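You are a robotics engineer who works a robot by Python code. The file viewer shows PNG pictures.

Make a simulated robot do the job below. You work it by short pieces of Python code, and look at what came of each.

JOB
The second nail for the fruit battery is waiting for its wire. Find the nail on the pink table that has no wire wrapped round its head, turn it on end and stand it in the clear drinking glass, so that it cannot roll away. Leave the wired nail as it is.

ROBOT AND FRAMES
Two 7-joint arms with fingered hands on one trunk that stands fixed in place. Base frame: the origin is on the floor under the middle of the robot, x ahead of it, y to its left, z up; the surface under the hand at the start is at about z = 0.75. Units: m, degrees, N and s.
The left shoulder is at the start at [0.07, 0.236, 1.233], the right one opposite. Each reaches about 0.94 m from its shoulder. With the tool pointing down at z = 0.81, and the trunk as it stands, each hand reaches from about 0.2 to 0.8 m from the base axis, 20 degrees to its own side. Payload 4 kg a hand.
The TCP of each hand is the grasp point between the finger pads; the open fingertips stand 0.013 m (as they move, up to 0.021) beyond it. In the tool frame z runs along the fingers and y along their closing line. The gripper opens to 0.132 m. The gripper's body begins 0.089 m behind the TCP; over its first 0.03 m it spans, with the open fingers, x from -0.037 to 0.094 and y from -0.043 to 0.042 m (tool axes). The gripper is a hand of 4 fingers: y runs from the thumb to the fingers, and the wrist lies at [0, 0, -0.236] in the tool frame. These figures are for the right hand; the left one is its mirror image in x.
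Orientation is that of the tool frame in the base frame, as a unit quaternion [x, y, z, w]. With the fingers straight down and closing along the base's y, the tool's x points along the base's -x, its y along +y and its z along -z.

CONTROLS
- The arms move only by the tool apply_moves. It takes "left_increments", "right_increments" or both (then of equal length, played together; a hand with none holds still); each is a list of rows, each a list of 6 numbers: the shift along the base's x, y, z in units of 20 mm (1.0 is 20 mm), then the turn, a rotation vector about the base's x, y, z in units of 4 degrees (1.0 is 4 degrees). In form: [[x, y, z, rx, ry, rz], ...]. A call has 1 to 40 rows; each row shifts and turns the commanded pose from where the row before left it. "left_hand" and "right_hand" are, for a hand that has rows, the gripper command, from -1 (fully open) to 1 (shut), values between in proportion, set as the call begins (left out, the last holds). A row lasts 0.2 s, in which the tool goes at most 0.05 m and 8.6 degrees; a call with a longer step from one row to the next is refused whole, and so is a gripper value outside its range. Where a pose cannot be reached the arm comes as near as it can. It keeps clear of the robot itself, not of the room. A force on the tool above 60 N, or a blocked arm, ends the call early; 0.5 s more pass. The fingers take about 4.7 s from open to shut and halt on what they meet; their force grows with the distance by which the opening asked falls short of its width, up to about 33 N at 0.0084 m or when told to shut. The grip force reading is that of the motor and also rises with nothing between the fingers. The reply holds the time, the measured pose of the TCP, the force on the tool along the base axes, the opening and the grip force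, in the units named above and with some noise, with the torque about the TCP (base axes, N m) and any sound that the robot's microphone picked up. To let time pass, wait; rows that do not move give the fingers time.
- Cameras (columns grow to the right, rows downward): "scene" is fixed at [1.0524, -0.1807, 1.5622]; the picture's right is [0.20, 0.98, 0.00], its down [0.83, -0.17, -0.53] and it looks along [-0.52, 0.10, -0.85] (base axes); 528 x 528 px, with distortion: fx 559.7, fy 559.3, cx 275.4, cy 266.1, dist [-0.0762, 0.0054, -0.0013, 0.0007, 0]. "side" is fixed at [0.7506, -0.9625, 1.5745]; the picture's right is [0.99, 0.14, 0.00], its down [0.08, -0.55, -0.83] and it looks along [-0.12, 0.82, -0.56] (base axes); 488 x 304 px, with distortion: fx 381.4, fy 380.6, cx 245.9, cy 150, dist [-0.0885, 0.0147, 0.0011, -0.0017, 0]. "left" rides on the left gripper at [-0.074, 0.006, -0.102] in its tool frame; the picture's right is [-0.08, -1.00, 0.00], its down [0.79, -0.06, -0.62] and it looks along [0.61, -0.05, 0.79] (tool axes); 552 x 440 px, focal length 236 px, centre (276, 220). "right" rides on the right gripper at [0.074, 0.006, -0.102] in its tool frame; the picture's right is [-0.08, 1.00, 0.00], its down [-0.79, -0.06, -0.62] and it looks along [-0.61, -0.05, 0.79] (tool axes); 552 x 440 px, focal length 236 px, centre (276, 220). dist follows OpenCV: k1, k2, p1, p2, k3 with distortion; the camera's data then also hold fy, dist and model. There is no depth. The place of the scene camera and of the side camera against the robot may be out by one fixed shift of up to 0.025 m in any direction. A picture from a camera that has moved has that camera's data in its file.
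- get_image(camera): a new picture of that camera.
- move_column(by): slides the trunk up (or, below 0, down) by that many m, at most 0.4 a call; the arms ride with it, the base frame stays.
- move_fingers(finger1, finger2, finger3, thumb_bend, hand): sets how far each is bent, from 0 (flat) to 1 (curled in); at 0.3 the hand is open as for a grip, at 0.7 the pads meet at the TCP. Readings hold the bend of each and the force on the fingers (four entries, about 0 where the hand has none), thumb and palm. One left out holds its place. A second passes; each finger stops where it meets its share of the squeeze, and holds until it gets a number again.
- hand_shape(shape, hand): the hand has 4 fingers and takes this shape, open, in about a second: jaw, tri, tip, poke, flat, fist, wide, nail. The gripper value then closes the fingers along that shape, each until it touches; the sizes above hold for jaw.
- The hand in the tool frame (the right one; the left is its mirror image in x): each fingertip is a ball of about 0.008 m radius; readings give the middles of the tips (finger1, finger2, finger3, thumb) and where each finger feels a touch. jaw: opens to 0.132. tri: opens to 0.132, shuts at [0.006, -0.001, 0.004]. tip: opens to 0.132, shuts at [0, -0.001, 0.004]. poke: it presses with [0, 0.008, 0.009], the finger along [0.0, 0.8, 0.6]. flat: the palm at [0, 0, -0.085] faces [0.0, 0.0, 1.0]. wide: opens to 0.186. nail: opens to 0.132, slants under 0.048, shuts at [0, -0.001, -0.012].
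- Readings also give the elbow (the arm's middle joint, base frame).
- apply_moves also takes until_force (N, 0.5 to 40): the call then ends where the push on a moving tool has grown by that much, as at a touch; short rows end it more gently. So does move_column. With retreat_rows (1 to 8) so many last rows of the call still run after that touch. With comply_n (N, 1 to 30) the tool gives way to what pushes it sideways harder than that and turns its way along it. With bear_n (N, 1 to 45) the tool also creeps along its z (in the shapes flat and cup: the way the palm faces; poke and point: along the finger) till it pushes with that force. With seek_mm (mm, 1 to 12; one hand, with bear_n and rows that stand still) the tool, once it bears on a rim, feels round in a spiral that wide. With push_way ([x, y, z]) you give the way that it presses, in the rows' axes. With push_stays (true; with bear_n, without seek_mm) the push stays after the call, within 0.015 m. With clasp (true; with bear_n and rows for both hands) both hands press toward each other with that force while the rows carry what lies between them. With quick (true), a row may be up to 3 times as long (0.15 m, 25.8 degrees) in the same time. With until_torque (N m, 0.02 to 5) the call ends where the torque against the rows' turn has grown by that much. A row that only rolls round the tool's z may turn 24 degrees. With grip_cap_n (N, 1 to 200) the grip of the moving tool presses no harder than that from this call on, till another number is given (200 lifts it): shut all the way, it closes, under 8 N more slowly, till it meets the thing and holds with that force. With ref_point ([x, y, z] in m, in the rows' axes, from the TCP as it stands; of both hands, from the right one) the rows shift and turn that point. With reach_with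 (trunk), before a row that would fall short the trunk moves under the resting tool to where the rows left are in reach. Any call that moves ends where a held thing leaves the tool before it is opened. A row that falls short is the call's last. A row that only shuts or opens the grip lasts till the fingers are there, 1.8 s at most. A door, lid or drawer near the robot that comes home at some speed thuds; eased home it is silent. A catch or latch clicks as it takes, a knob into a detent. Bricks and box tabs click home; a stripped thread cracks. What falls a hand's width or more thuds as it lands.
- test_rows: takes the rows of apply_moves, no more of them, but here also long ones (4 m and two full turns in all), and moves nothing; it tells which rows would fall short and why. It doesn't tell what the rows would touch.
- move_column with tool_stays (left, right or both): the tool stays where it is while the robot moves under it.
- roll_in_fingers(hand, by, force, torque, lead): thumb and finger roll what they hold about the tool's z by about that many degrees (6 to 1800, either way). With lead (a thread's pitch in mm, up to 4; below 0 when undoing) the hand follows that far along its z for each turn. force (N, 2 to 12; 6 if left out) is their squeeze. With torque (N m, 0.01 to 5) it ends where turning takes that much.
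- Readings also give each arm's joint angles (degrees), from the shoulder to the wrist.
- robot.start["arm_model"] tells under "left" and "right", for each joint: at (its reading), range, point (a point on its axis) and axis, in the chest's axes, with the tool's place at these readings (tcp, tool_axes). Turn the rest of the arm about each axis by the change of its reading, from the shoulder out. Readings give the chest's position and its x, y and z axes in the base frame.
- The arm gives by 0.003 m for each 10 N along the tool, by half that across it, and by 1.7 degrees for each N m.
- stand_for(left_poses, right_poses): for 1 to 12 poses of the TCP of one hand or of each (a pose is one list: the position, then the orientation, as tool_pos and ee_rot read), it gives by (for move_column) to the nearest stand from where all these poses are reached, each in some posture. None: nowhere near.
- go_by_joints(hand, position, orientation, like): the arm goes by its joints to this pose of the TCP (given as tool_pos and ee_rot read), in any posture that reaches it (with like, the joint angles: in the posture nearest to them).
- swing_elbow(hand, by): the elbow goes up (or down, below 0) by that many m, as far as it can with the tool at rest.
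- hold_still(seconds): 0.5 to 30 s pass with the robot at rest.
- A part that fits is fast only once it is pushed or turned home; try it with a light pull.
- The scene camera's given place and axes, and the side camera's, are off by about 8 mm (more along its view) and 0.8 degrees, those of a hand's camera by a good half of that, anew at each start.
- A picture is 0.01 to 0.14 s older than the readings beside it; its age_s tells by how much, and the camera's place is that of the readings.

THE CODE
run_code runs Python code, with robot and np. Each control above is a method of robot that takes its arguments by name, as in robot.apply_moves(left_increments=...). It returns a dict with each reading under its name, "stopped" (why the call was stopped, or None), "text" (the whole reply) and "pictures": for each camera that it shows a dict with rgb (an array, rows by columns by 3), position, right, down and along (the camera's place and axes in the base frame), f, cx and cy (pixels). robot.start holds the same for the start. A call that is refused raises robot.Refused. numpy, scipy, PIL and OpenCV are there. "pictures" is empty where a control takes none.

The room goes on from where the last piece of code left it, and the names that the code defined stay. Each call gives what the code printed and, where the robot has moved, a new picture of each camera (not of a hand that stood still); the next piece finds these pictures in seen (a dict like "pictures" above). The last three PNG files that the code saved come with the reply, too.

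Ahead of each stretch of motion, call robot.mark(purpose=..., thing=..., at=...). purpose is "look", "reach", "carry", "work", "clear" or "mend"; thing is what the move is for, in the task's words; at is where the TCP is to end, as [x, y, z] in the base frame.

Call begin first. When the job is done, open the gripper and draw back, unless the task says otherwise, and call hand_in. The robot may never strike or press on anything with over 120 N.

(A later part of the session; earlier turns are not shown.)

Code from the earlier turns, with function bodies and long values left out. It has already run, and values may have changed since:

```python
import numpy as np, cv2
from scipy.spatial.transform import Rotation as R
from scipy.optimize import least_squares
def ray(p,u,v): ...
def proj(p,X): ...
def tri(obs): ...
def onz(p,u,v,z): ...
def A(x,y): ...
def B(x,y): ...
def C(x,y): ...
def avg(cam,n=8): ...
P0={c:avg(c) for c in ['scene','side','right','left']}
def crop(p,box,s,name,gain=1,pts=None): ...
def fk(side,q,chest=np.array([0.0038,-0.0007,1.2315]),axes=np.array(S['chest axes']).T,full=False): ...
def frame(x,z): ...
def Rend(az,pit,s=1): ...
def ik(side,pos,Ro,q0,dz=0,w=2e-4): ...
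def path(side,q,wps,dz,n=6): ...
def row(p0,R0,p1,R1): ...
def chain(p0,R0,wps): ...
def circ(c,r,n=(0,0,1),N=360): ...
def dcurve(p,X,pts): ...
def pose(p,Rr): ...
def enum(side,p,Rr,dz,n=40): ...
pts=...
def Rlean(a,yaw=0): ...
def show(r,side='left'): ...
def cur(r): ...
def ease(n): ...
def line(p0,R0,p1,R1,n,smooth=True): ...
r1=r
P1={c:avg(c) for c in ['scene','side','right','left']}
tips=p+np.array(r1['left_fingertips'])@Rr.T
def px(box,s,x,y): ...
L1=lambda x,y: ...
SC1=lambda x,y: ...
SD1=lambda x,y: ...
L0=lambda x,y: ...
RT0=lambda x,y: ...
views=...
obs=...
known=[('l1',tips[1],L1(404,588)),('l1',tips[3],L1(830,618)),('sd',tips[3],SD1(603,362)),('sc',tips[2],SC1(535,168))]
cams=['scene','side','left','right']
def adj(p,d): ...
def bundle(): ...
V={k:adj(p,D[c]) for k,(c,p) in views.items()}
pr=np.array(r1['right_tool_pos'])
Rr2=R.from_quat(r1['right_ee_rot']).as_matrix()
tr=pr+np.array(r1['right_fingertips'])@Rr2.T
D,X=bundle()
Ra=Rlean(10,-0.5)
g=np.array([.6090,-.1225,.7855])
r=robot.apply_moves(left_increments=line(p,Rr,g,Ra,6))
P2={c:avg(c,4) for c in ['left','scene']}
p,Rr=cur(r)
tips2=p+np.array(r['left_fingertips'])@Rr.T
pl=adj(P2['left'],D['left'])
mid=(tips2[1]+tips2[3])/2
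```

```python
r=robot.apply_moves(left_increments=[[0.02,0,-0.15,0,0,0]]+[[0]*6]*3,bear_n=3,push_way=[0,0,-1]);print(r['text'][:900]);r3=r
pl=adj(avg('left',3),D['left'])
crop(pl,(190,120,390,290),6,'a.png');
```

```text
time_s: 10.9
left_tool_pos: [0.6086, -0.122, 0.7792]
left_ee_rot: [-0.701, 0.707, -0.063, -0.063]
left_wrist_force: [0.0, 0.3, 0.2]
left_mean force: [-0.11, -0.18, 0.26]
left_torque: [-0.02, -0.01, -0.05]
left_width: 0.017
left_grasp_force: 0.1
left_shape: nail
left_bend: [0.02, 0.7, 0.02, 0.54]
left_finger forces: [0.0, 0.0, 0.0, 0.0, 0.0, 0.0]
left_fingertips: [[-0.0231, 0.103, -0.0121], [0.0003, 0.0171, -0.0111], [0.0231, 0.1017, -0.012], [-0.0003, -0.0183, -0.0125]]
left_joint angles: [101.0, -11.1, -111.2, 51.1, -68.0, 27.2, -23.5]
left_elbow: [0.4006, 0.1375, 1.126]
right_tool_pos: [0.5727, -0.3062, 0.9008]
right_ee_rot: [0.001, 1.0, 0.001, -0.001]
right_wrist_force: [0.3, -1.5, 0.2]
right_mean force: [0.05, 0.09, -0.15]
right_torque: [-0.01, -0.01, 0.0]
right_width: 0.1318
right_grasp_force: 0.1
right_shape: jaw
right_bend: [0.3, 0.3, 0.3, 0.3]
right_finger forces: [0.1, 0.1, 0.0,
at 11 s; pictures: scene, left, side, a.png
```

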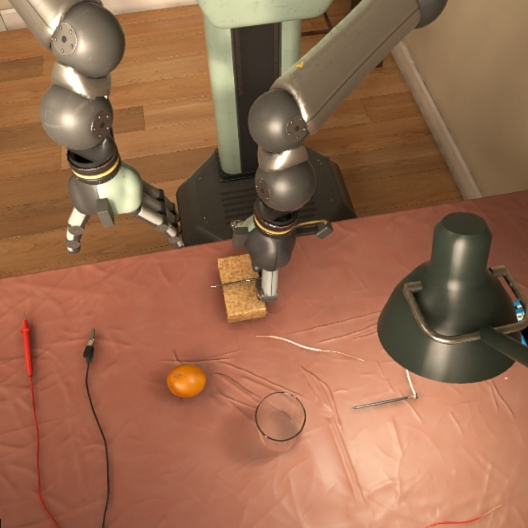

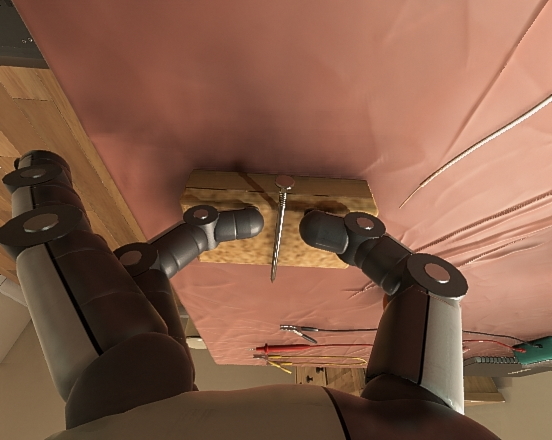

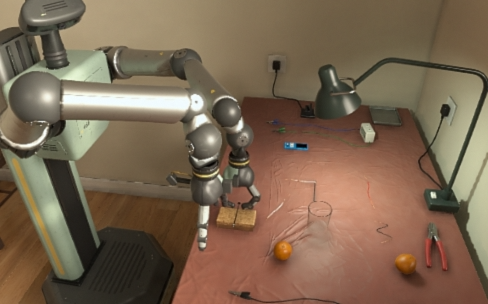

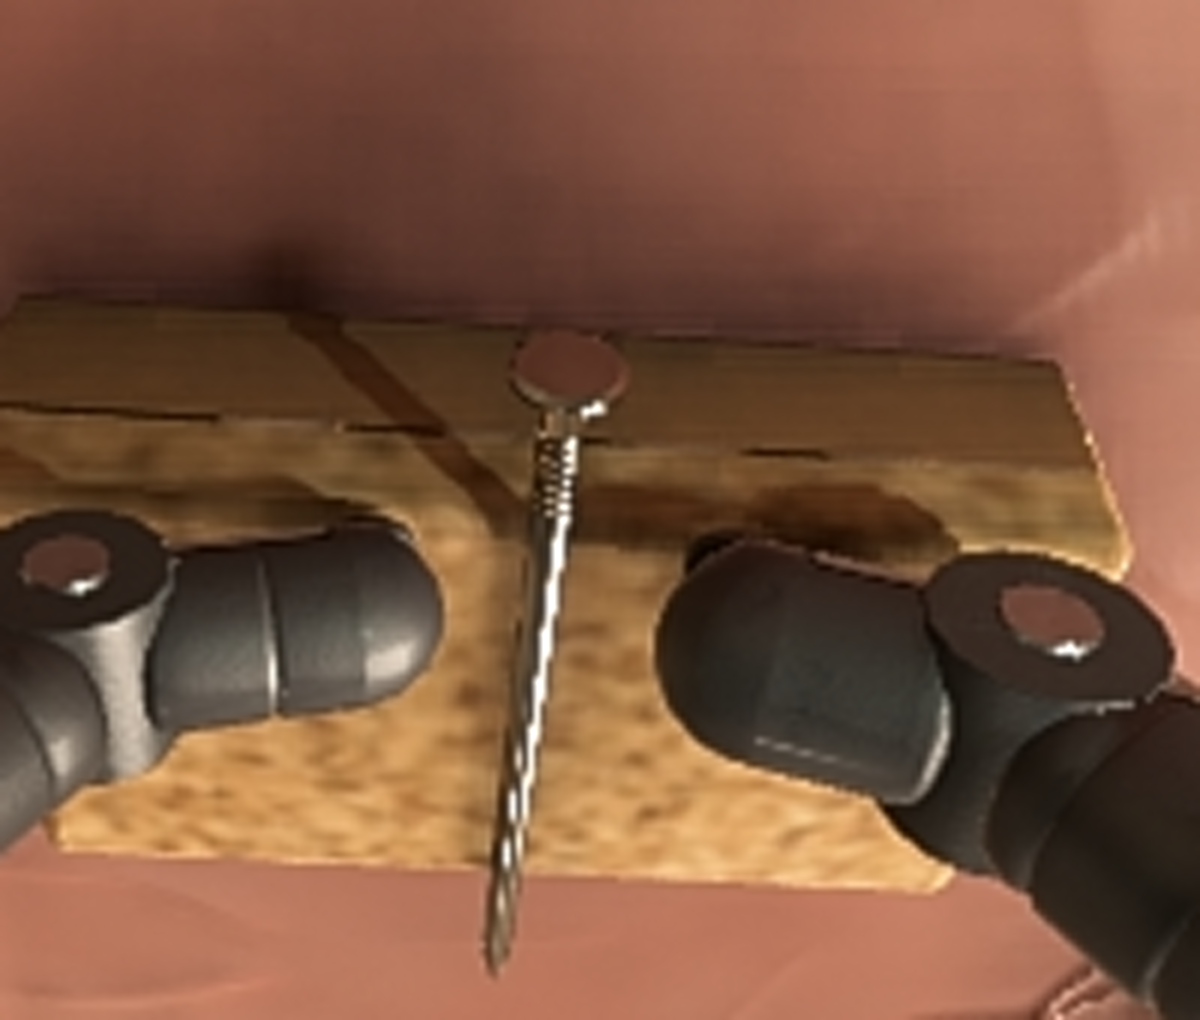

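```python
print(r['text'][900:])
r=robot.apply_moves(left_increments=[[0,-0.06,-0.03,0,0,0]]+[[0]*6]*4,bear_n=3);show(r);print(r.get('left_mean force'))
if r['left_mean force'][2]>1.0:
    r=robot.apply_moves(left_increments=[[0]*6]*8,left_hand=1,grip_cap_n=5,bear_n=3);show(r);print(r.get('left_mean force'))
r4=r
pl=adj(avg('left',3),D['left'])
crop(pl,(190,120,390,290),6,'a.png');
print([l for l in r['text'].split('\n') if not l.startswith('right')])
```

```text
0.1, 0.0, 0.0]
right_fingertips: [[0.0229, 0.0735, 0.0052], [0.0001, 0.0735, 0.0044], [-0.0237, 0.074, 0.0048], [0.0005, -0.0751, 0.004]]
right_joint angles: [-44.2, 146.3, 39.4, 92.1, -67.6, 35.7, 48.7]
right_elbow: [0.297, -0.4129, 1.2687]
left joints allow a turn about the tool's z of: [180.0, -210.0]
trunk travel left (down, up): [-0.552, 0.388]
chest position: [0.0053, -0.0024, 1.0723]
chest axes: [[1.0, 0.0, -0.0042], [0.0, 1.0, 0.0015], [0.0042, -0.0015, 1.0]]
stopped None t 12.1
   tool_pos [0.6105, -0.1241, 0.7768]
   ee_rot [-0.701, 0.708, -0.064, -0.062]
   wrist_force [0.0, 1.7, 3.4]
   width 0.0187
   grasp_force 0.0
   bend [0.02, 0.7, 0.02, 0.54]
   finger forces [0.0, 1.2, 0.0, 0.0, 2.1, 0.0]
   fingertips [[-0.0231, 0.103, -0.0121], [0.0003, 0.0171, -0.0111], [0.0231, 0.1017, -0.012], [0.0005, -0.0182, -0.0131]]
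   joint angles [100.7, -11.6, -111.5, 50.5, -67.8, 27.2, -23.6]
[0.23, 0.6, 2.32]
stopped None t 15.1
   tool_pos [0.6104, -0.1238, 0.7767]
   ee_rot [-0.701, 0.708, -0.063, -0.063]
   wrist_force [-0.9, 0.2, 2.7]
   width 0.0001
   grasp_force 4.9
   bend [0.22, 0.76, 0.22, 0.89]
   finger forces [0.0, 5.6, 0.0, 0.0, 5.8, 0.1]
   fingertips [[-0.0231, 0.0821, 0.0014], [0.0, 0.0062, -0.0113], [0.0229, 0.0825, 0.0007], [0.0003, -0.01, -0.0128]]
   joint angles [100.7, -11.5, -111.4, 50.6, -67.8, 27.2, -23.6]
[-0.23, 0.39, 2.66]
['time_s: 15.1', 'left_tool_pos: [0.6104, -0.1238, 0.7767]', 'left_ee_rot: [-0.701, 0.708, -0.063, -0.063]', 'left_wrist_force: [-0.9, 0.2, 2.7]', 'left_mean force: [-0.23, 0.39, 2.66]', 'left_torque: [-0.01, 0.0, 0.01]', 'left_width: 0.0001', 'left_grasp_force: 4.9', 'left_shape: nail', 'left_bend: [0.22, 0.76, 0.22, 0.89]', 'left_finger forces: [0.0, 5.6, 0.0, 0.0, 5.8, 0.1]', 'left_fingertips: [[-0.0231, 0.0821, 0.0014], [0.0, 0.0062, -0.0113], [0.0229, 0.0825, 0.0007], [0.0003, -0.01, -0.0128]]', 'left_touch: [-, [0.0029, 0.0015, -0.0037], -, [0.0023, -0.004, -0.0041]]', 'left_joint angles: [100.7, -11.5, -111.4, 50.6, -67.8, 27.2, -23.6]', 'left_elbow: [0.3997, 0.14, 1.1226]', "left joints allow a turn about the tool's z of: [180.0, -210.0]", 'trunk travel left (down, up): [-0.552, 0.388]', 'chest position: [0.0049, -0.0023, 1.0723]', 'chest axes: [[1.0, 0.0, -0.0038], [0.0, 1.0, 0.0014], [0.0038, -0.0014, 1.0]]']
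at 15 s; pictures: scene, left, side, a.png
```

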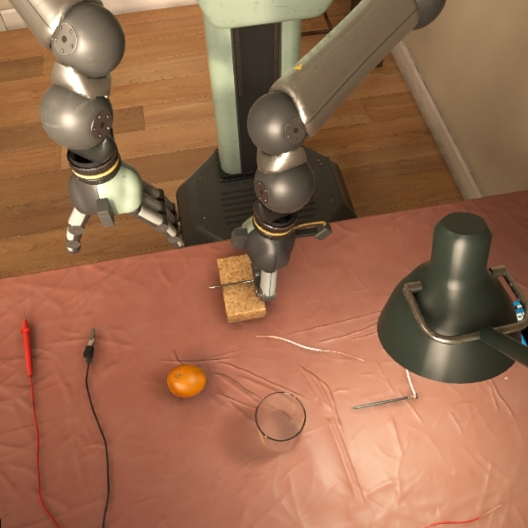

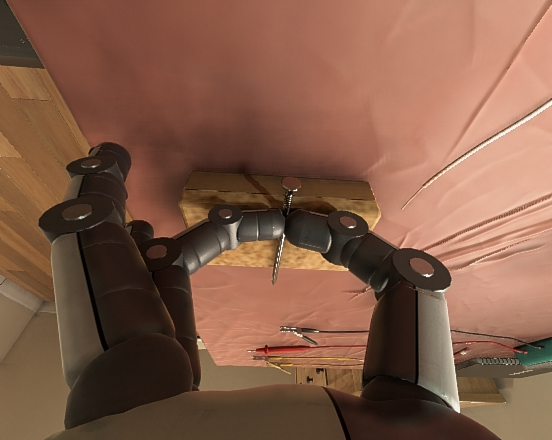

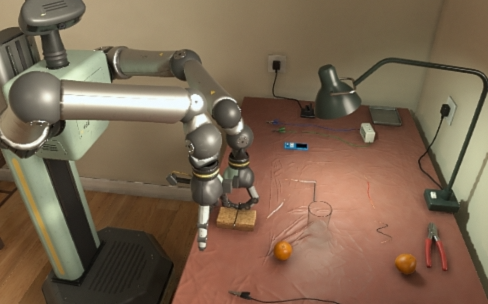

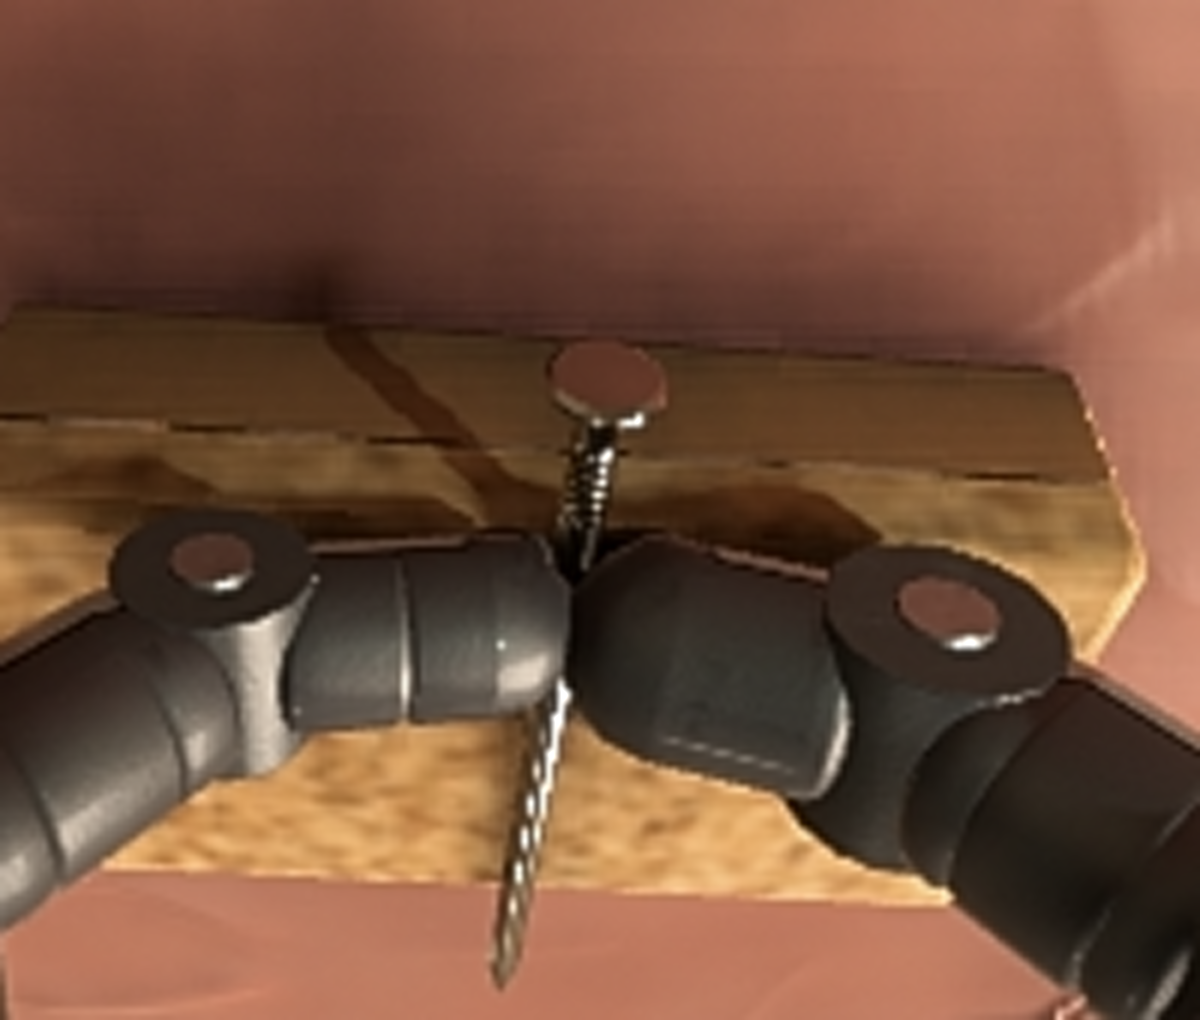

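```python
robot.mark(purpose='carry',thing='the nail with no wire',at=[.855,-.137,.835])
r=robot.apply_moves(left_increments=[[0,0,.2,0,0,0]]+[[0,0,.4,0,0,0]]*3);show(r);print(r.get('left_touch'));r5=r
P5={c:avg(c,4) for c in ['left','scene','side']}
crop(P5['left'],(190,120,390,290),6,'a.png');crop(P5['scene'],(190,235,300,330),8,'b.png');crop(P5['side'],(200,170,275,240),10,'c.png');
```

```text
stopped None t 16.4
   tool_pos [0.611, -0.1256, 0.8044]
   ee_rot [-0.701, 0.707, -0.063, -0.063]
   wrist_force [0.2, 0.0, 0.3]
   width 0.0001
   grasp_force 4.9
   bend [0.22, 0.76, 0.22, 0.89]
   finger forces [0.1, 3.7, 0.0, 0.0, 3.5, 0.1]
   fingertips [[-0.0231, 0.0821, 0.0014], [-0.0002, 0.0047, -0.0108], [0.0229, 0.0825, 0.0007], [0.0003, -0.01, -0.0128]]
   joint angles [103.3, -11.6, -110.5, 50.6, -69.8, 29.0, -23.9]
[None, [0.0027, -0.0007, -0.0047], None, [0.0038, -0.0038, -0.0033]]
at 16 s; pictures: scene, left, side, a.png, b.png, c.png
```

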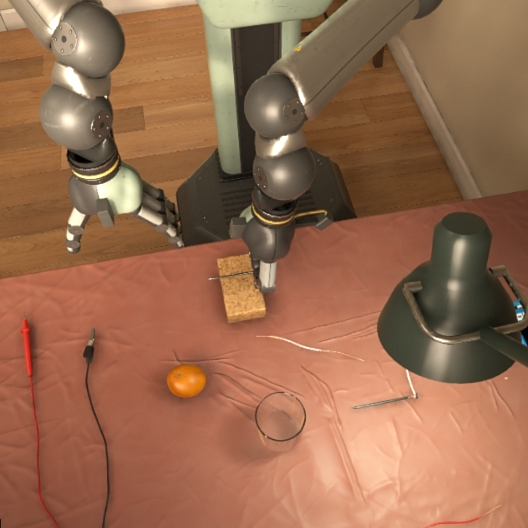

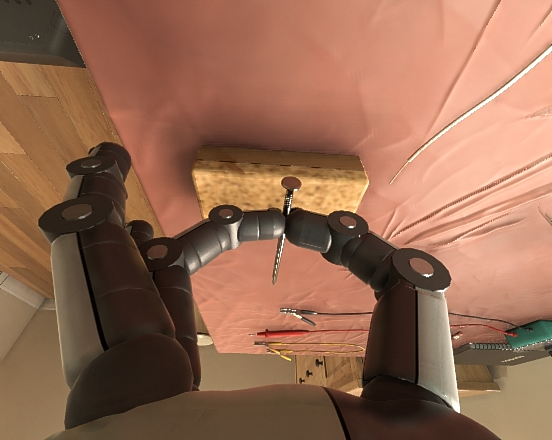

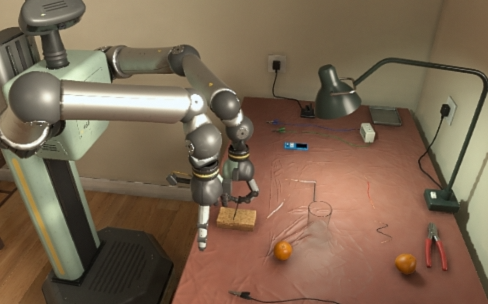

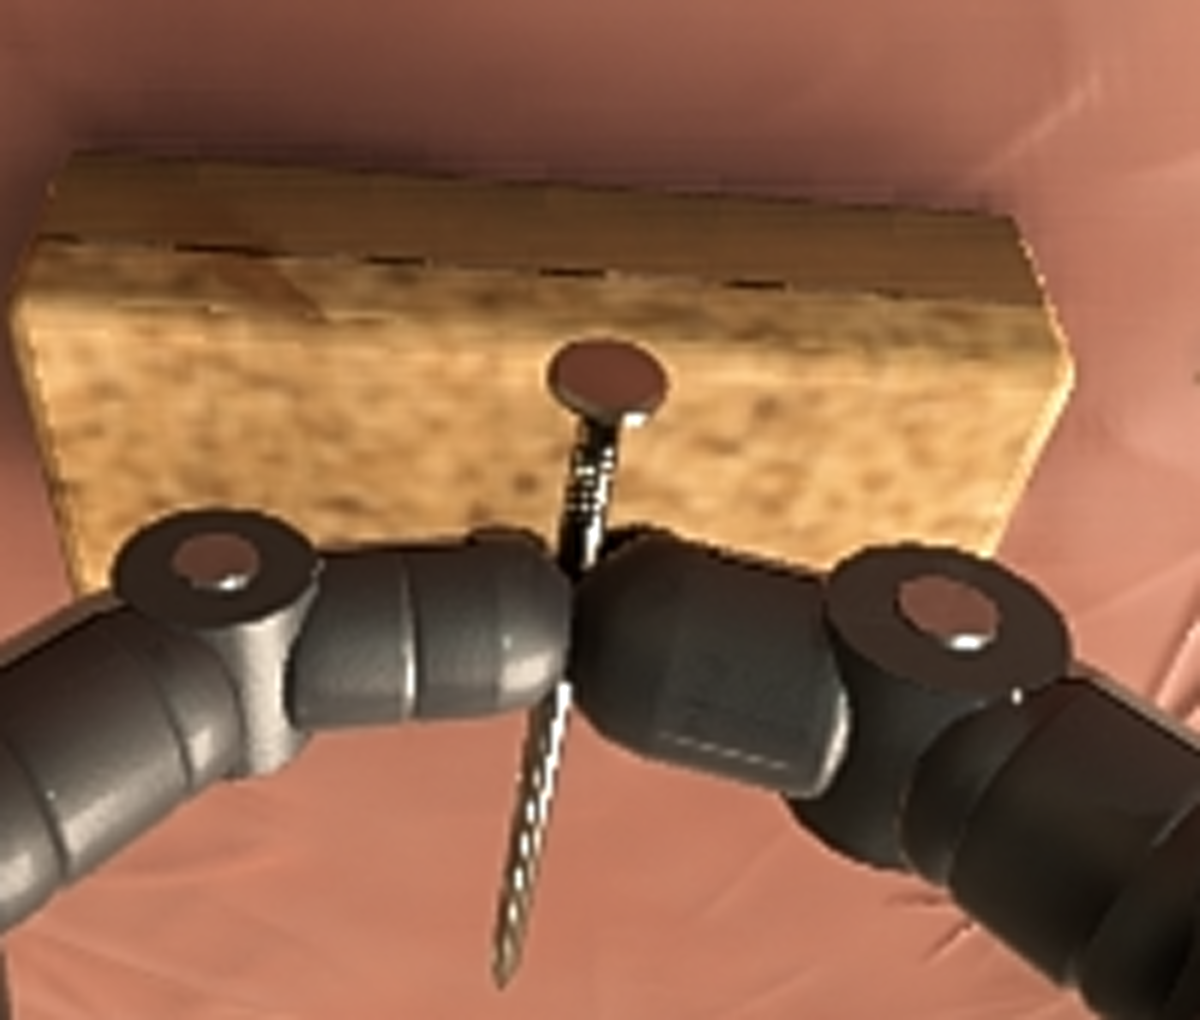

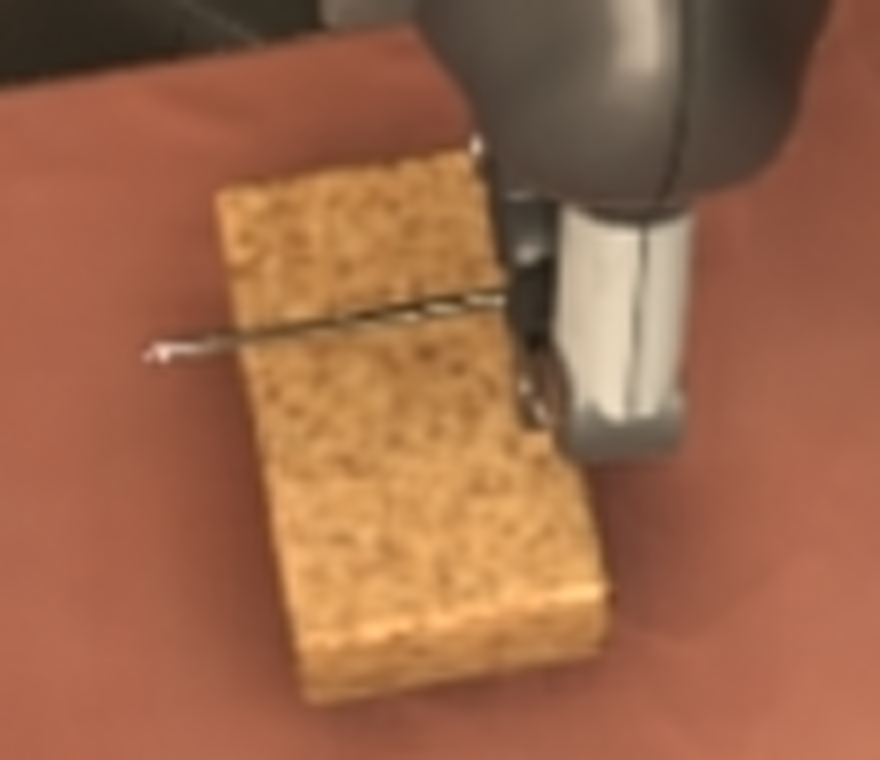

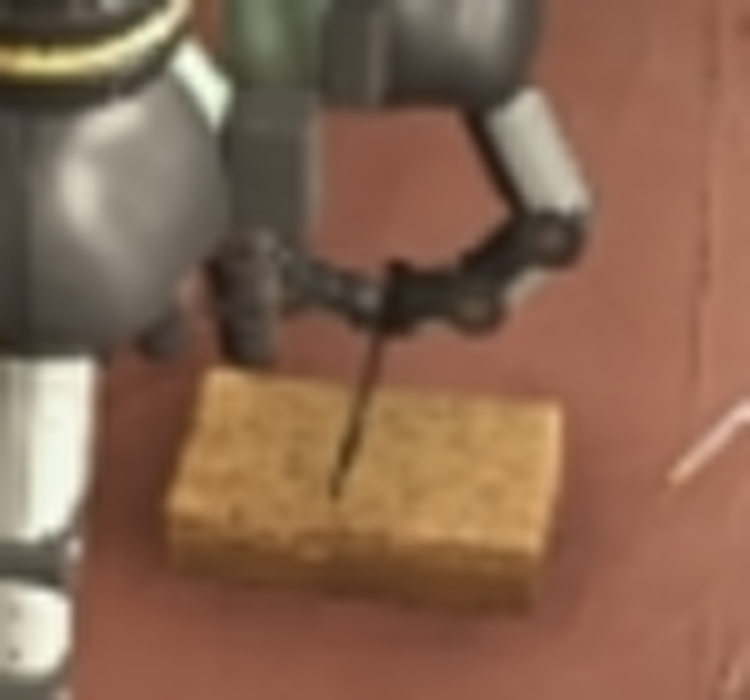

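```python
V5={c:adj(P5[c],D[c]) for c in P5};p,Rr=cur(r5)
tipW,e=tri([(V5['left'],*px((190,120),6,501,990)),(V5['scene'],*px((190,235),8,140,355)),(V5['side'],*px((200,170),10,335,503))]);print(tipW,e)
o,d=ray(V5['left'],*px((190,120),6,607,378))
ts=np.linspace(.08,.14,600);k=np.argmin(abs(np.linalg.norm(o+ts[:,None]*d-tipW,axis=1)-.1));headW=o+ts[k]*d
tipT=Rr.T@(tipW-p);headT=Rr.T@(headW-p);print('tipT',tipT,'headT',headT)
G=np.array([.849,-.134])
Re=Rend(-30,25,-1)
print('nail dir',Re@(tipT-headT)/.1)
hover=np.r_[G,.848]-Re@tipT;final=np.r_[G,.759]-Re@tipT;print(hover,final)
n=20;s=ease(n);rv=R.from_matrix(Re@Rr.T).as_rotvec()
c1=p+[0.03,0,.07];c2=hover+[-.07,0,.025]
W=[((1-t)**3*p+3*(1-t)**2*t*c1+3*(1-t)*t*t*c2+t**3*hover,R.from_rotvec(rv*t).as_matrix()@Rr) for t in s[1:]]
rows=chain(p,Rr,W)
for a,b in W[::2]: print(a.round(3),'tip',(a+b@tipT).round(3),'f3',(a+b@[.023,.083,0]).round(3),'cam',(a+b@[-.094,0,-.102]).round(3),'wrist',(a+b@[0,0,-.236]).round(3))
print(np.abs(np.array(rows)).max(0))
print(robot.test_rows(left_increments=rows+chain(hover,Re,[(final,Re),(final-Re[:,2]*.1+[0,0,.04],Re)]))['text'])
```

```text
[ 0.6105 -0.2015  0.8087] [0.0013, 0.0003, 0.0013]
tipT [ 0.075459   -0.000145    0.00924491] headT [-0.02301432 -0.00296001 -0.00775839]
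nail dir [-0.212879    0.1554107  -0.96433044]
[ 0.86943416 -0.14563024  0.92029615] [ 0.86943416 -0.14563024  0.83129615]
[ 0.612 -0.126  0.806] tip [ 0.61  -0.202  0.81 ] f3 [ 0.528 -0.147  0.809] cam [ 0.613 -0.015  0.89 ] wrist [ 0.61  -0.085  1.038]
[ 0.618 -0.126  0.817] tip [ 0.609 -0.201  0.818] f3 [ 0.533 -0.139  0.813] cam [ 0.623 -0.02   0.906] wrist [ 0.603 -0.094  1.051]
[ 0.634 -0.127  0.837] tip [ 0.613 -0.2    0.83 ] f3 [ 0.549 -0.125  0.822] cam [ 0.644 -0.029  0.934] wrist [ 0.593 -0.108  1.069]
[ 0.662 -0.129  0.862] tip [ 0.628 -0.195  0.843] f3 [ 0.583 -0.108  0.834] cam [ 0.675 -0.044  0.97 ] wrist [ 0.586 -0.119  1.085]
[ 0.702 -0.133  0.887] tip [ 0.659 -0.187  0.854] f3 [ 0.638 -0.09   0.849] cam [ 0.713 -0.063  1.006] wrist [ 0.587 -0.123  1.093]
[ 0.749 -0.138  0.908] tip [ 0.701 -0.175  0.861] f3 [ 0.707 -0.076  0.865] cam [ 0.75  -0.084  1.035] wrist [ 0.599 -0.116  1.088]
[ 0.794 -0.142  0.921] tip [ 0.75  -0.161  0.862] f3 [ 0.777 -0.068  0.88 ] cam [ 0.782 -0.101  1.053] wrist [ 0.62  -0.097  1.074]
[ 0.831 -0.144  0.925] tip [ 0.795 -0.149  0.859] f3 [ 0.837 -0.066  0.891] cam [ 0.805 -0.112  1.058] wrist [ 0.646 -0.074  1.054]
[ 0.856 -0.145  0.924] tip [ 0.829 -0.14   0.853] f3 [ 0.879 -0.067  0.897] cam [ 0.818 -0.117  1.054] wrist [ 0.669 -0.053  1.034]
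[ 0.868 -0.146  0.921] tip [ 0.847 -0.135  0.849] f3 [ 0.9   -0.069  0.899] cam [ 0.823 -0.119  1.049] wrist [ 0.682 -0.04   1.022]
[1.1807677  0.11145792 0.64077732 0.82155112 1.43532718 1.85402874]
every row is in reach
left fingertips at the last pose, as now bent (base frame): [[0.84, -0.034, 0.933], [0.784, -0.09, 0.917], [0.823, -0.024, 0.891], [0.775, -0.102, 0.918]]
at 16 s; pictures: scene, side
```

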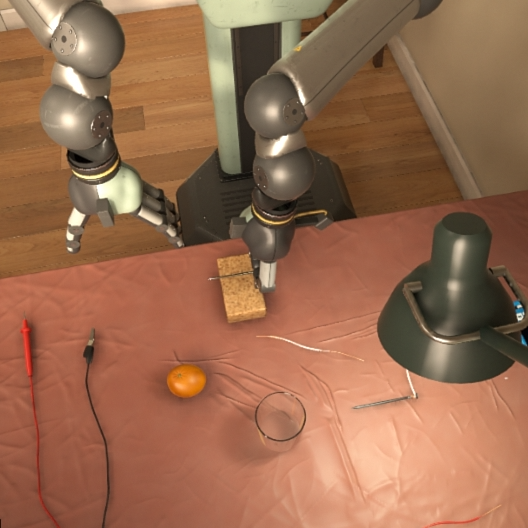

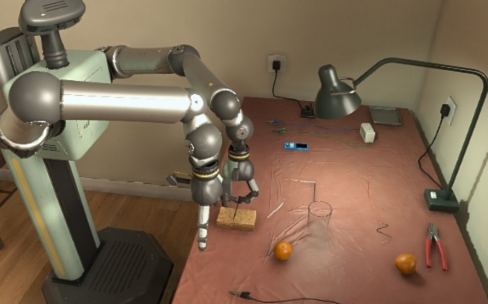

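```python
robot.mark(purpose='carry',thing='the nail with no wire',at=final.tolist())
r=robot.apply_moves(left_increments=rows);show(r);print(r.get('left_touch'));r6=r
P6={c:avg(c,6) for c in ['left','scene','side','right']}
V6={c:adj(P6[c],D[c]) for c in P6};p,Rr=cur(r6)
pts=np.r_[[p+Rr@tipT,p+Rr@headT],circ([*G,.822],.0335,N=16),circ([*G,.757],.028,N=12)]
crop(V6['left'],(190,150,390,400),5,'a.png',pts=proj(V6['left'],pts));crop(V6['scene'],(220,340,350,470),7,'b.png',pts=proj(V6['scene'],pts));crop(V6['side'],(280,150,360,250),9,'c.png',pts=proj(V6['side'],pts));
```

```text
Traceback (most recent call last):
  File "code19", line 3, in <module>
    r=robot.apply_moves(left_increments=rows);show(r);print(r.get('left_touch'));r6=r
Refused: row 7 steps farther than a row can; nothing moved
at 16 s; pictures: scene, side
```

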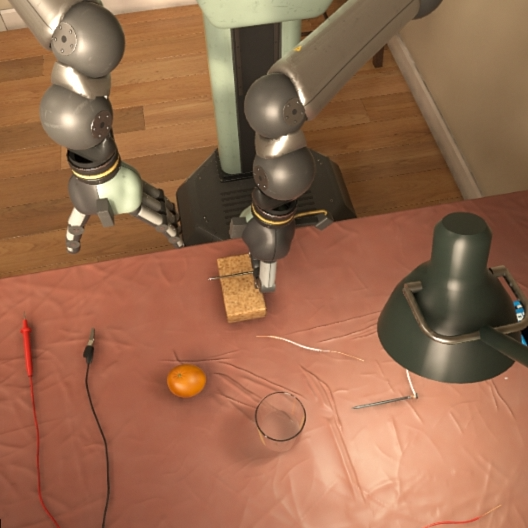

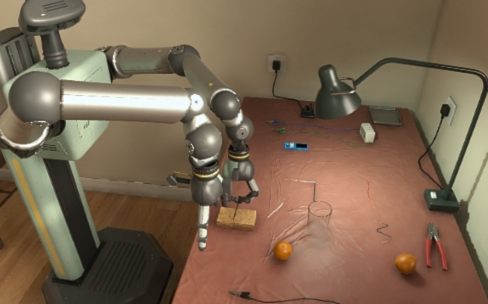

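```python
p,Rr=cur(r5)
W=[((1-t)**3*p+3*(1-t)**2*t*c1+3*(1-t)*t*t*c2+t**3*hover,R.from_rotvec(rv*t).as_matrix()@Rr) for t in ease(26)[1:]]
rows=chain(p,Rr,W);print(np.linalg.norm(np.array(rows)[:,3:],axis=1).max()*4)
r=robot.apply_moves(left_increments=rows);show(r);print(r.get('left_touch'));r6=r
P6={c:avg(c,6) for c in ['left','scene','side','right']}
V6={c:adj(P6[c],D[c]) for c in P6};p,Rr=cur(r6)
pts=np.r_[[p+Rr@tipT,p+Rr@headT],circ([*G,.822],.0335,N=16),circ([*G,.757],.028,N=12)]
crop(V6['left'],(190,150,390,400),5,'a.png',pts=proj(V6['left'],pts));crop(V6['scene'],(220,340,350,470),7,'b.png',pts=proj(V6['scene'],pts));crop(V6['side'],(280,150,360,250),9,'c.png',pts=proj(V6['side'],pts));
```

```text
7.654925545489297
stopped None t 21.8
   tool_pos [0.8692, -0.1443, 0.9192]
   ee_rot [0.218, 0.815, -0.138, 0.519]
   wrist_force [0.0, -0.5, 0.7]
   width 0.0001
   grasp_force 5.0
   bend [0.22, 0.76, 0.22, 0.89]
   finger forces [0.1, 3.6, 0.0, 0.1, 3.7, 0.0]
   fingertips [[-0.0231, 0.0821, 0.0014], [-0.0002, 0.0047, -0.0108], [0.0229, 0.0825, 0.0007], [0.0, -0.0105, -0.0123]]
   joint angles [102.5, -6.1, -127.2, 48.1, -13.6, -5.9, -137.7]
[None, [0.0035, -0.0003, -0.0044], None, [0.0042, -0.0045, -0.004]]
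at 22 s; pictures: scene, left, side, a.png, b.png, c.png
```

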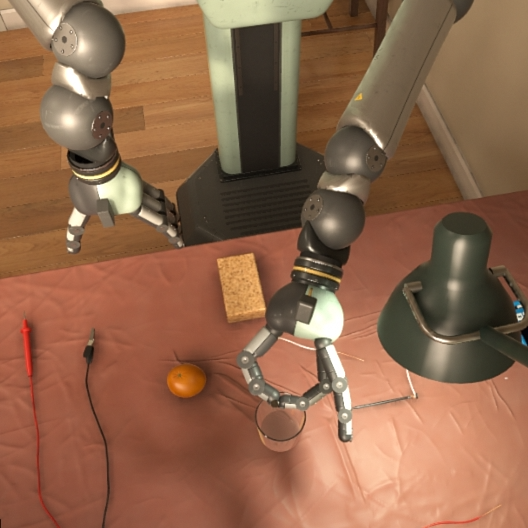

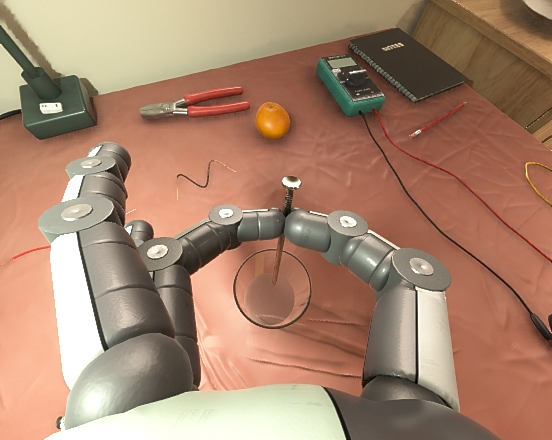

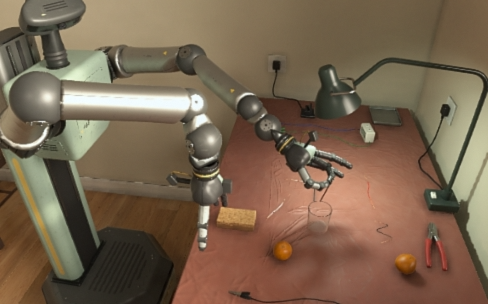

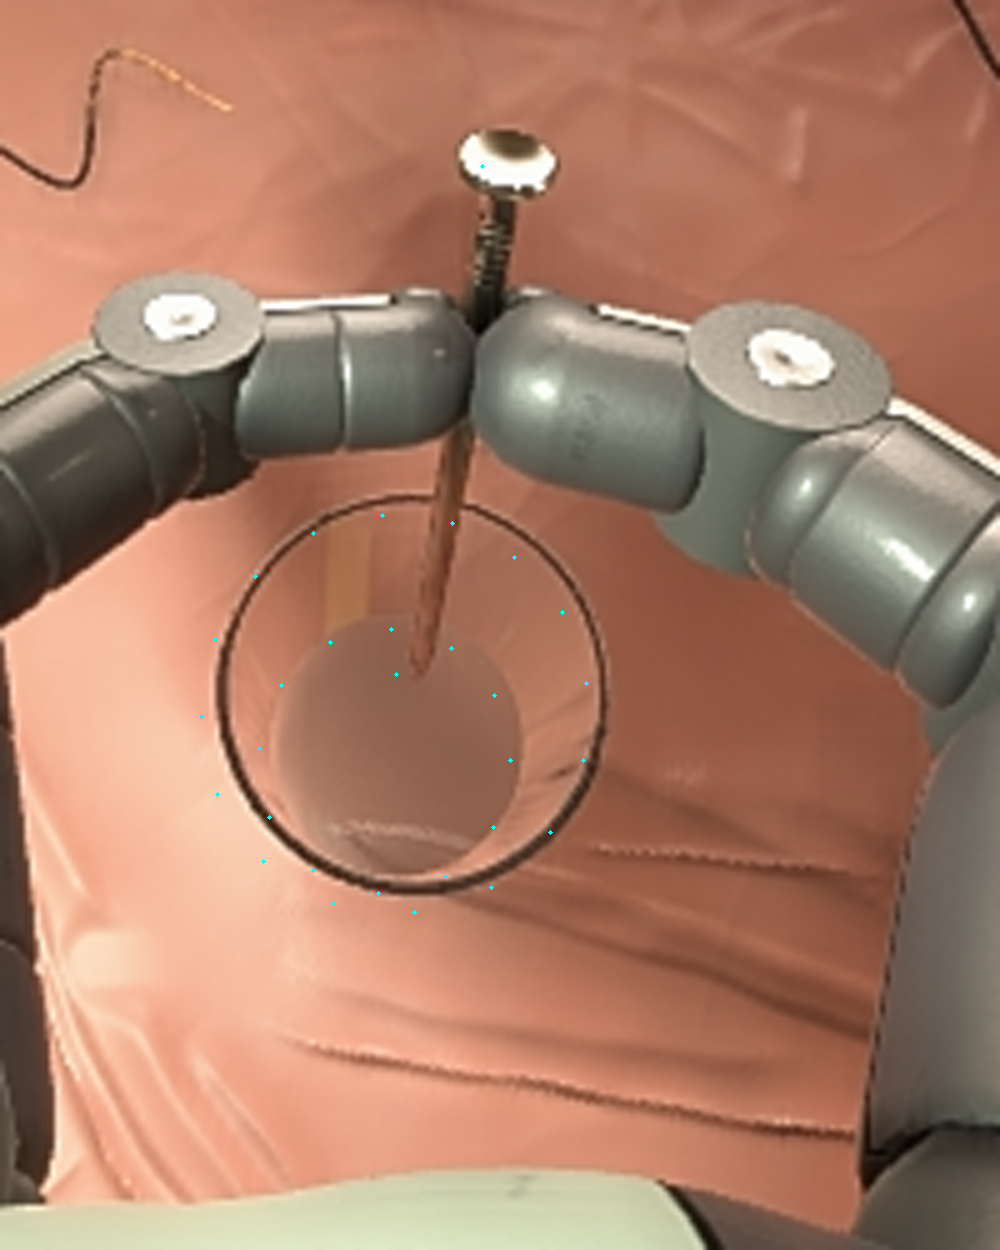

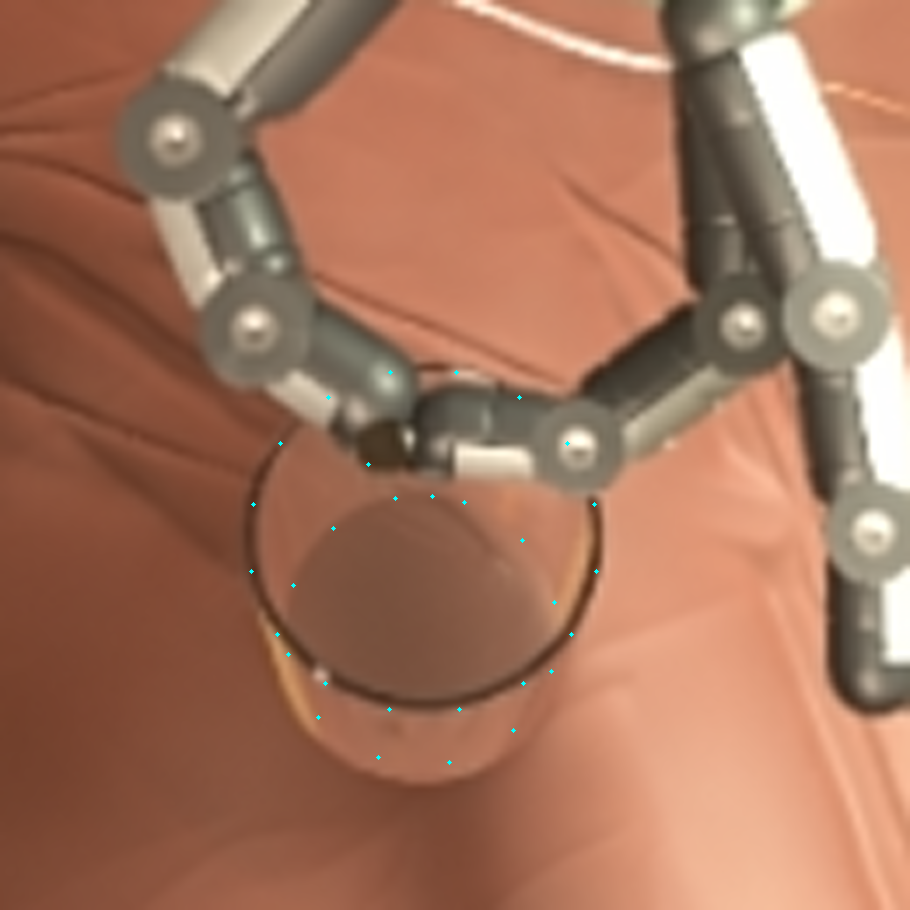

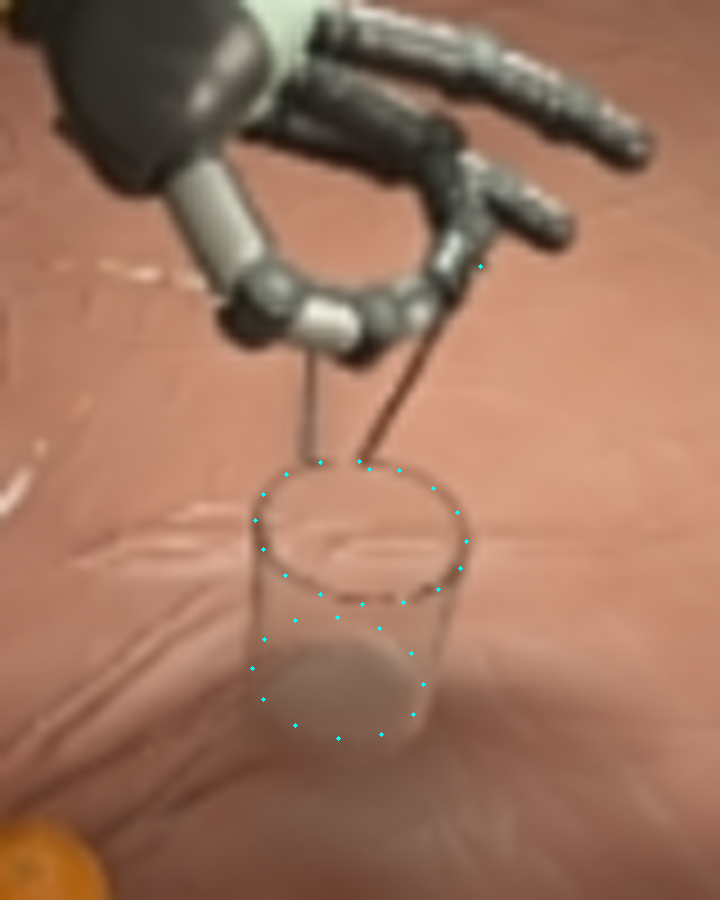

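```python
p,Rr=cur(r6)
tgt=np.array([.8697,-.1455,.8312])
r=robot.apply_moves(left_increments=line(hover,Re,tgt,Re,12),until_force=1.2);show(r);print(r.get('left_touch'));r7=r
P7={c:avg(c,6) for c in ['left','scene','side']}
V7={c:adj(P7[c],D[c]) for c in P7};p,Rr=cur(r7)
print('tip',p+Rr@tipT)
crop(V7['left'],(190,150,390,340),5,'a.png');crop(V7['scene'],(220,360,350,480),7,'b.png');crop(V7['side'],(280,170,360,250),11,'c.png');
```

```text
stopped stopped in row 12 (left hand): the force on the tool changed by as much as was asked; the commanded pose now lies on the row's line, as far along as the tool got t 26.4
   tool_pos [0.869, -0.1443, 0.8319]
   ee_rot [0.218, 0.815, -0.138, 0.518]
   wrist_force [-0.1, 0.3, 0.6]
   width 0.0001
   grasp_force 5.1
   bend [0.22, 0.76, 0.22, 0.89]
   finger forces [0.1, 3.7, 0.0, 0.0, 3.8, 0.1]
   fingertips [[-0.0231, 0.0821, 0.0014], [-0.0002, 0.0047, -0.0108], [0.0229, 0.0825, 0.0007], [0.0, -0.0105, -0.0123]]
   joint angles [91.8, -7.6, -126.8, 41.6, -8.7, -8.3, -143.9]
[None, [0.0032, -0.0007, -0.0048], None, [0.0035, -0.0038, -0.0047]]
tip [ 0.84843397 -0.13255731  0.75965945]
at 26 s; pictures: scene, left, side, a.png, b.png, c.png
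```

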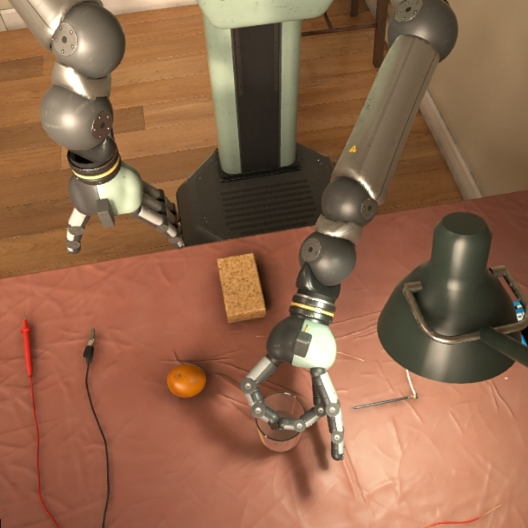

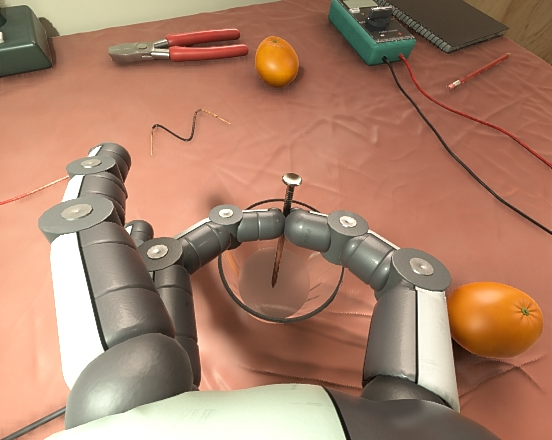

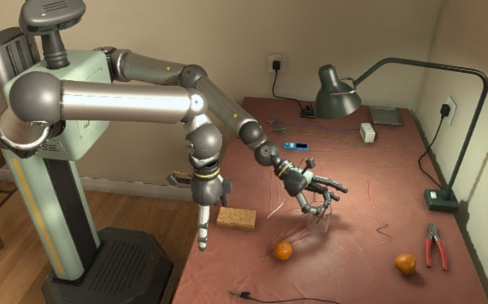

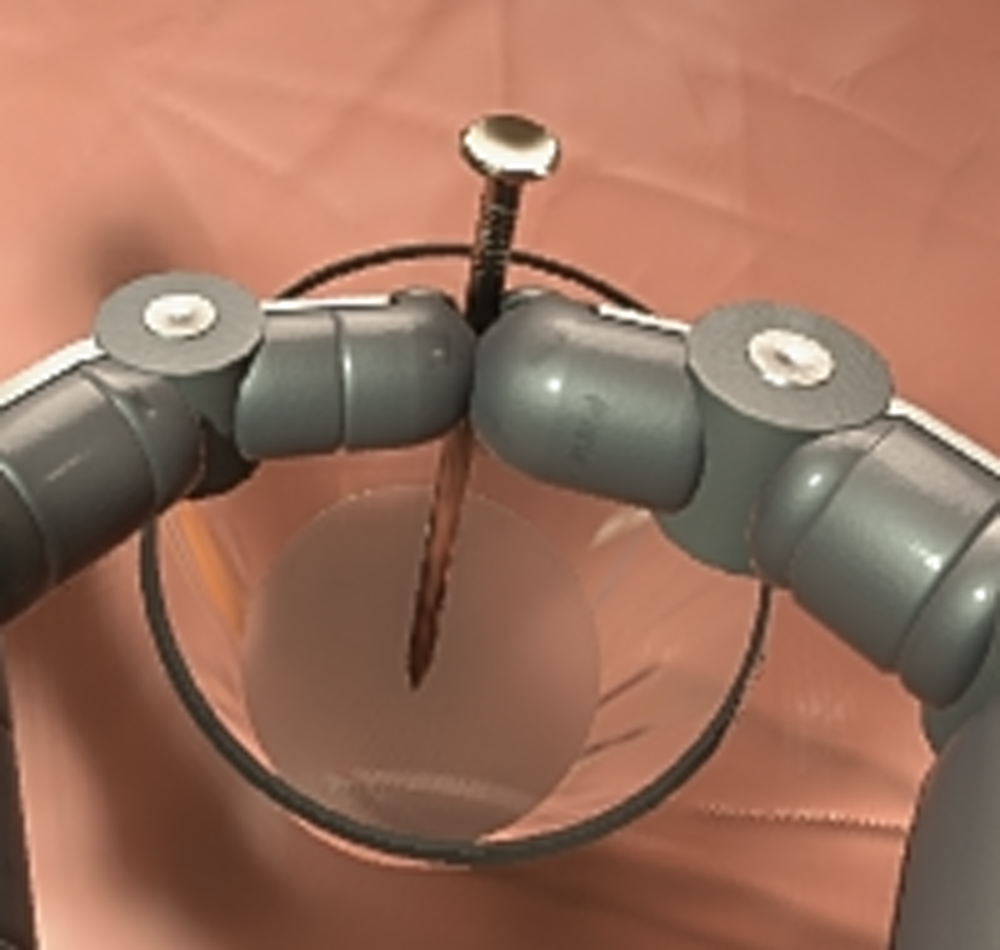

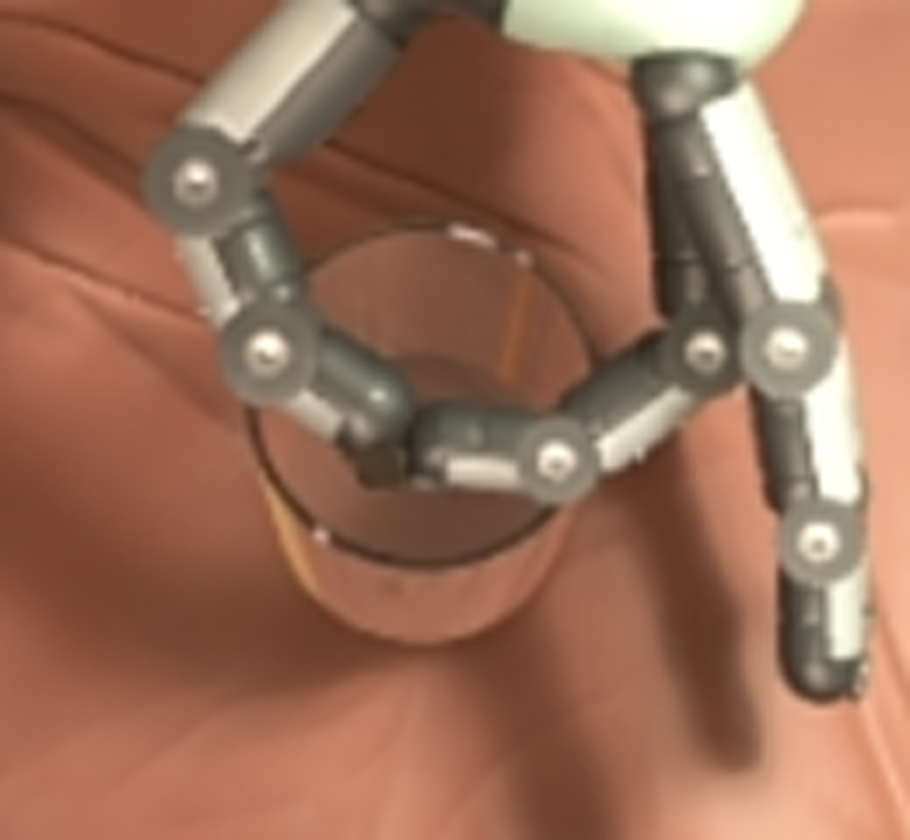

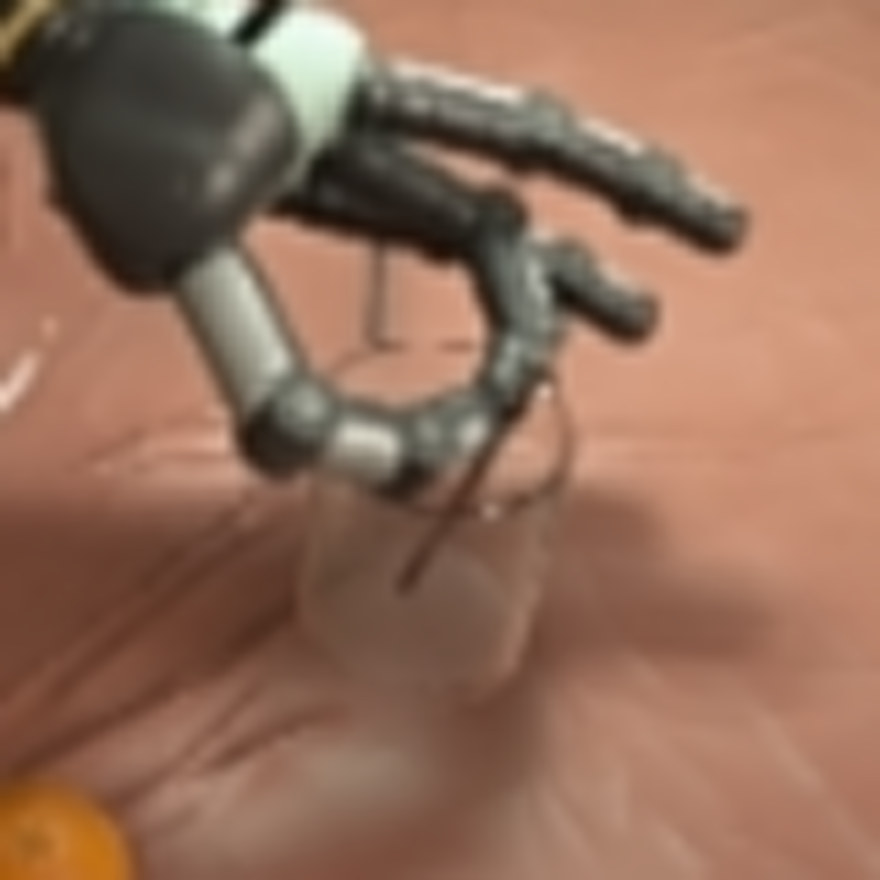

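```python
p,Rr=cur(r7)
back=p-Rr[:,2]*.13+[0,0,.045];print(back)
robot.mark(purpose='clear',thing='the nail in the glass',at=back.tolist())
r=robot.apply_moves(left_increments=[[0]*6]*3,left_hand=0.62);show(r);r8=r
print([l for l in r['text'].split('\n') if not l.startswith(('right','left_'))])
P8={c:avg(c,3) for c in ['left','side']}
crop(P8['left'],(190,130,390,340),5,'a.png');crop(P8['side'],(280,170,360,250),11,'c.png');
```

```text
[ 0.76696755 -0.08564577  0.93211829]
stopped None t 28.4
   tool_pos [0.869, -0.1444, 0.8322]
   ee_rot [0.218, 0.815, -0.139, 0.519]
   wrist_force [0.1, 0.7, -0.6]
   width 0.025
   grasp_force 0.0
   bend [0.04, 0.68, 0.03, 0.51]
   finger forces [0.0, 0.1, 0.0, 0.0, 0.0, 0.1]
   fingertips [[-0.0231, 0.1002, -0.0092], [0.0, 0.0204, -0.011], [0.0228, 0.1008, -0.0097], [-0.0002, -0.0223, -0.012]]
   joint angles [91.8, -7.6, -126.8, 41.6, -8.7, -8.3, -143.9]
['time_s: 28.4', "left joints allow a turn about the tool's z of: [40.0, -250.0]", 'trunk travel left (down, up): [-0.552, 0.388]', 'chest position: [0.0055, -0.0023, 1.0719]', 'chest axes: [[1.0, 0.0, -0.0044], [0.0, 1.0, 0.0014], [0.0044, -0.0014, 1.0]]']
at 28 s; pictures: scene, left, side, a.png, c.png
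```

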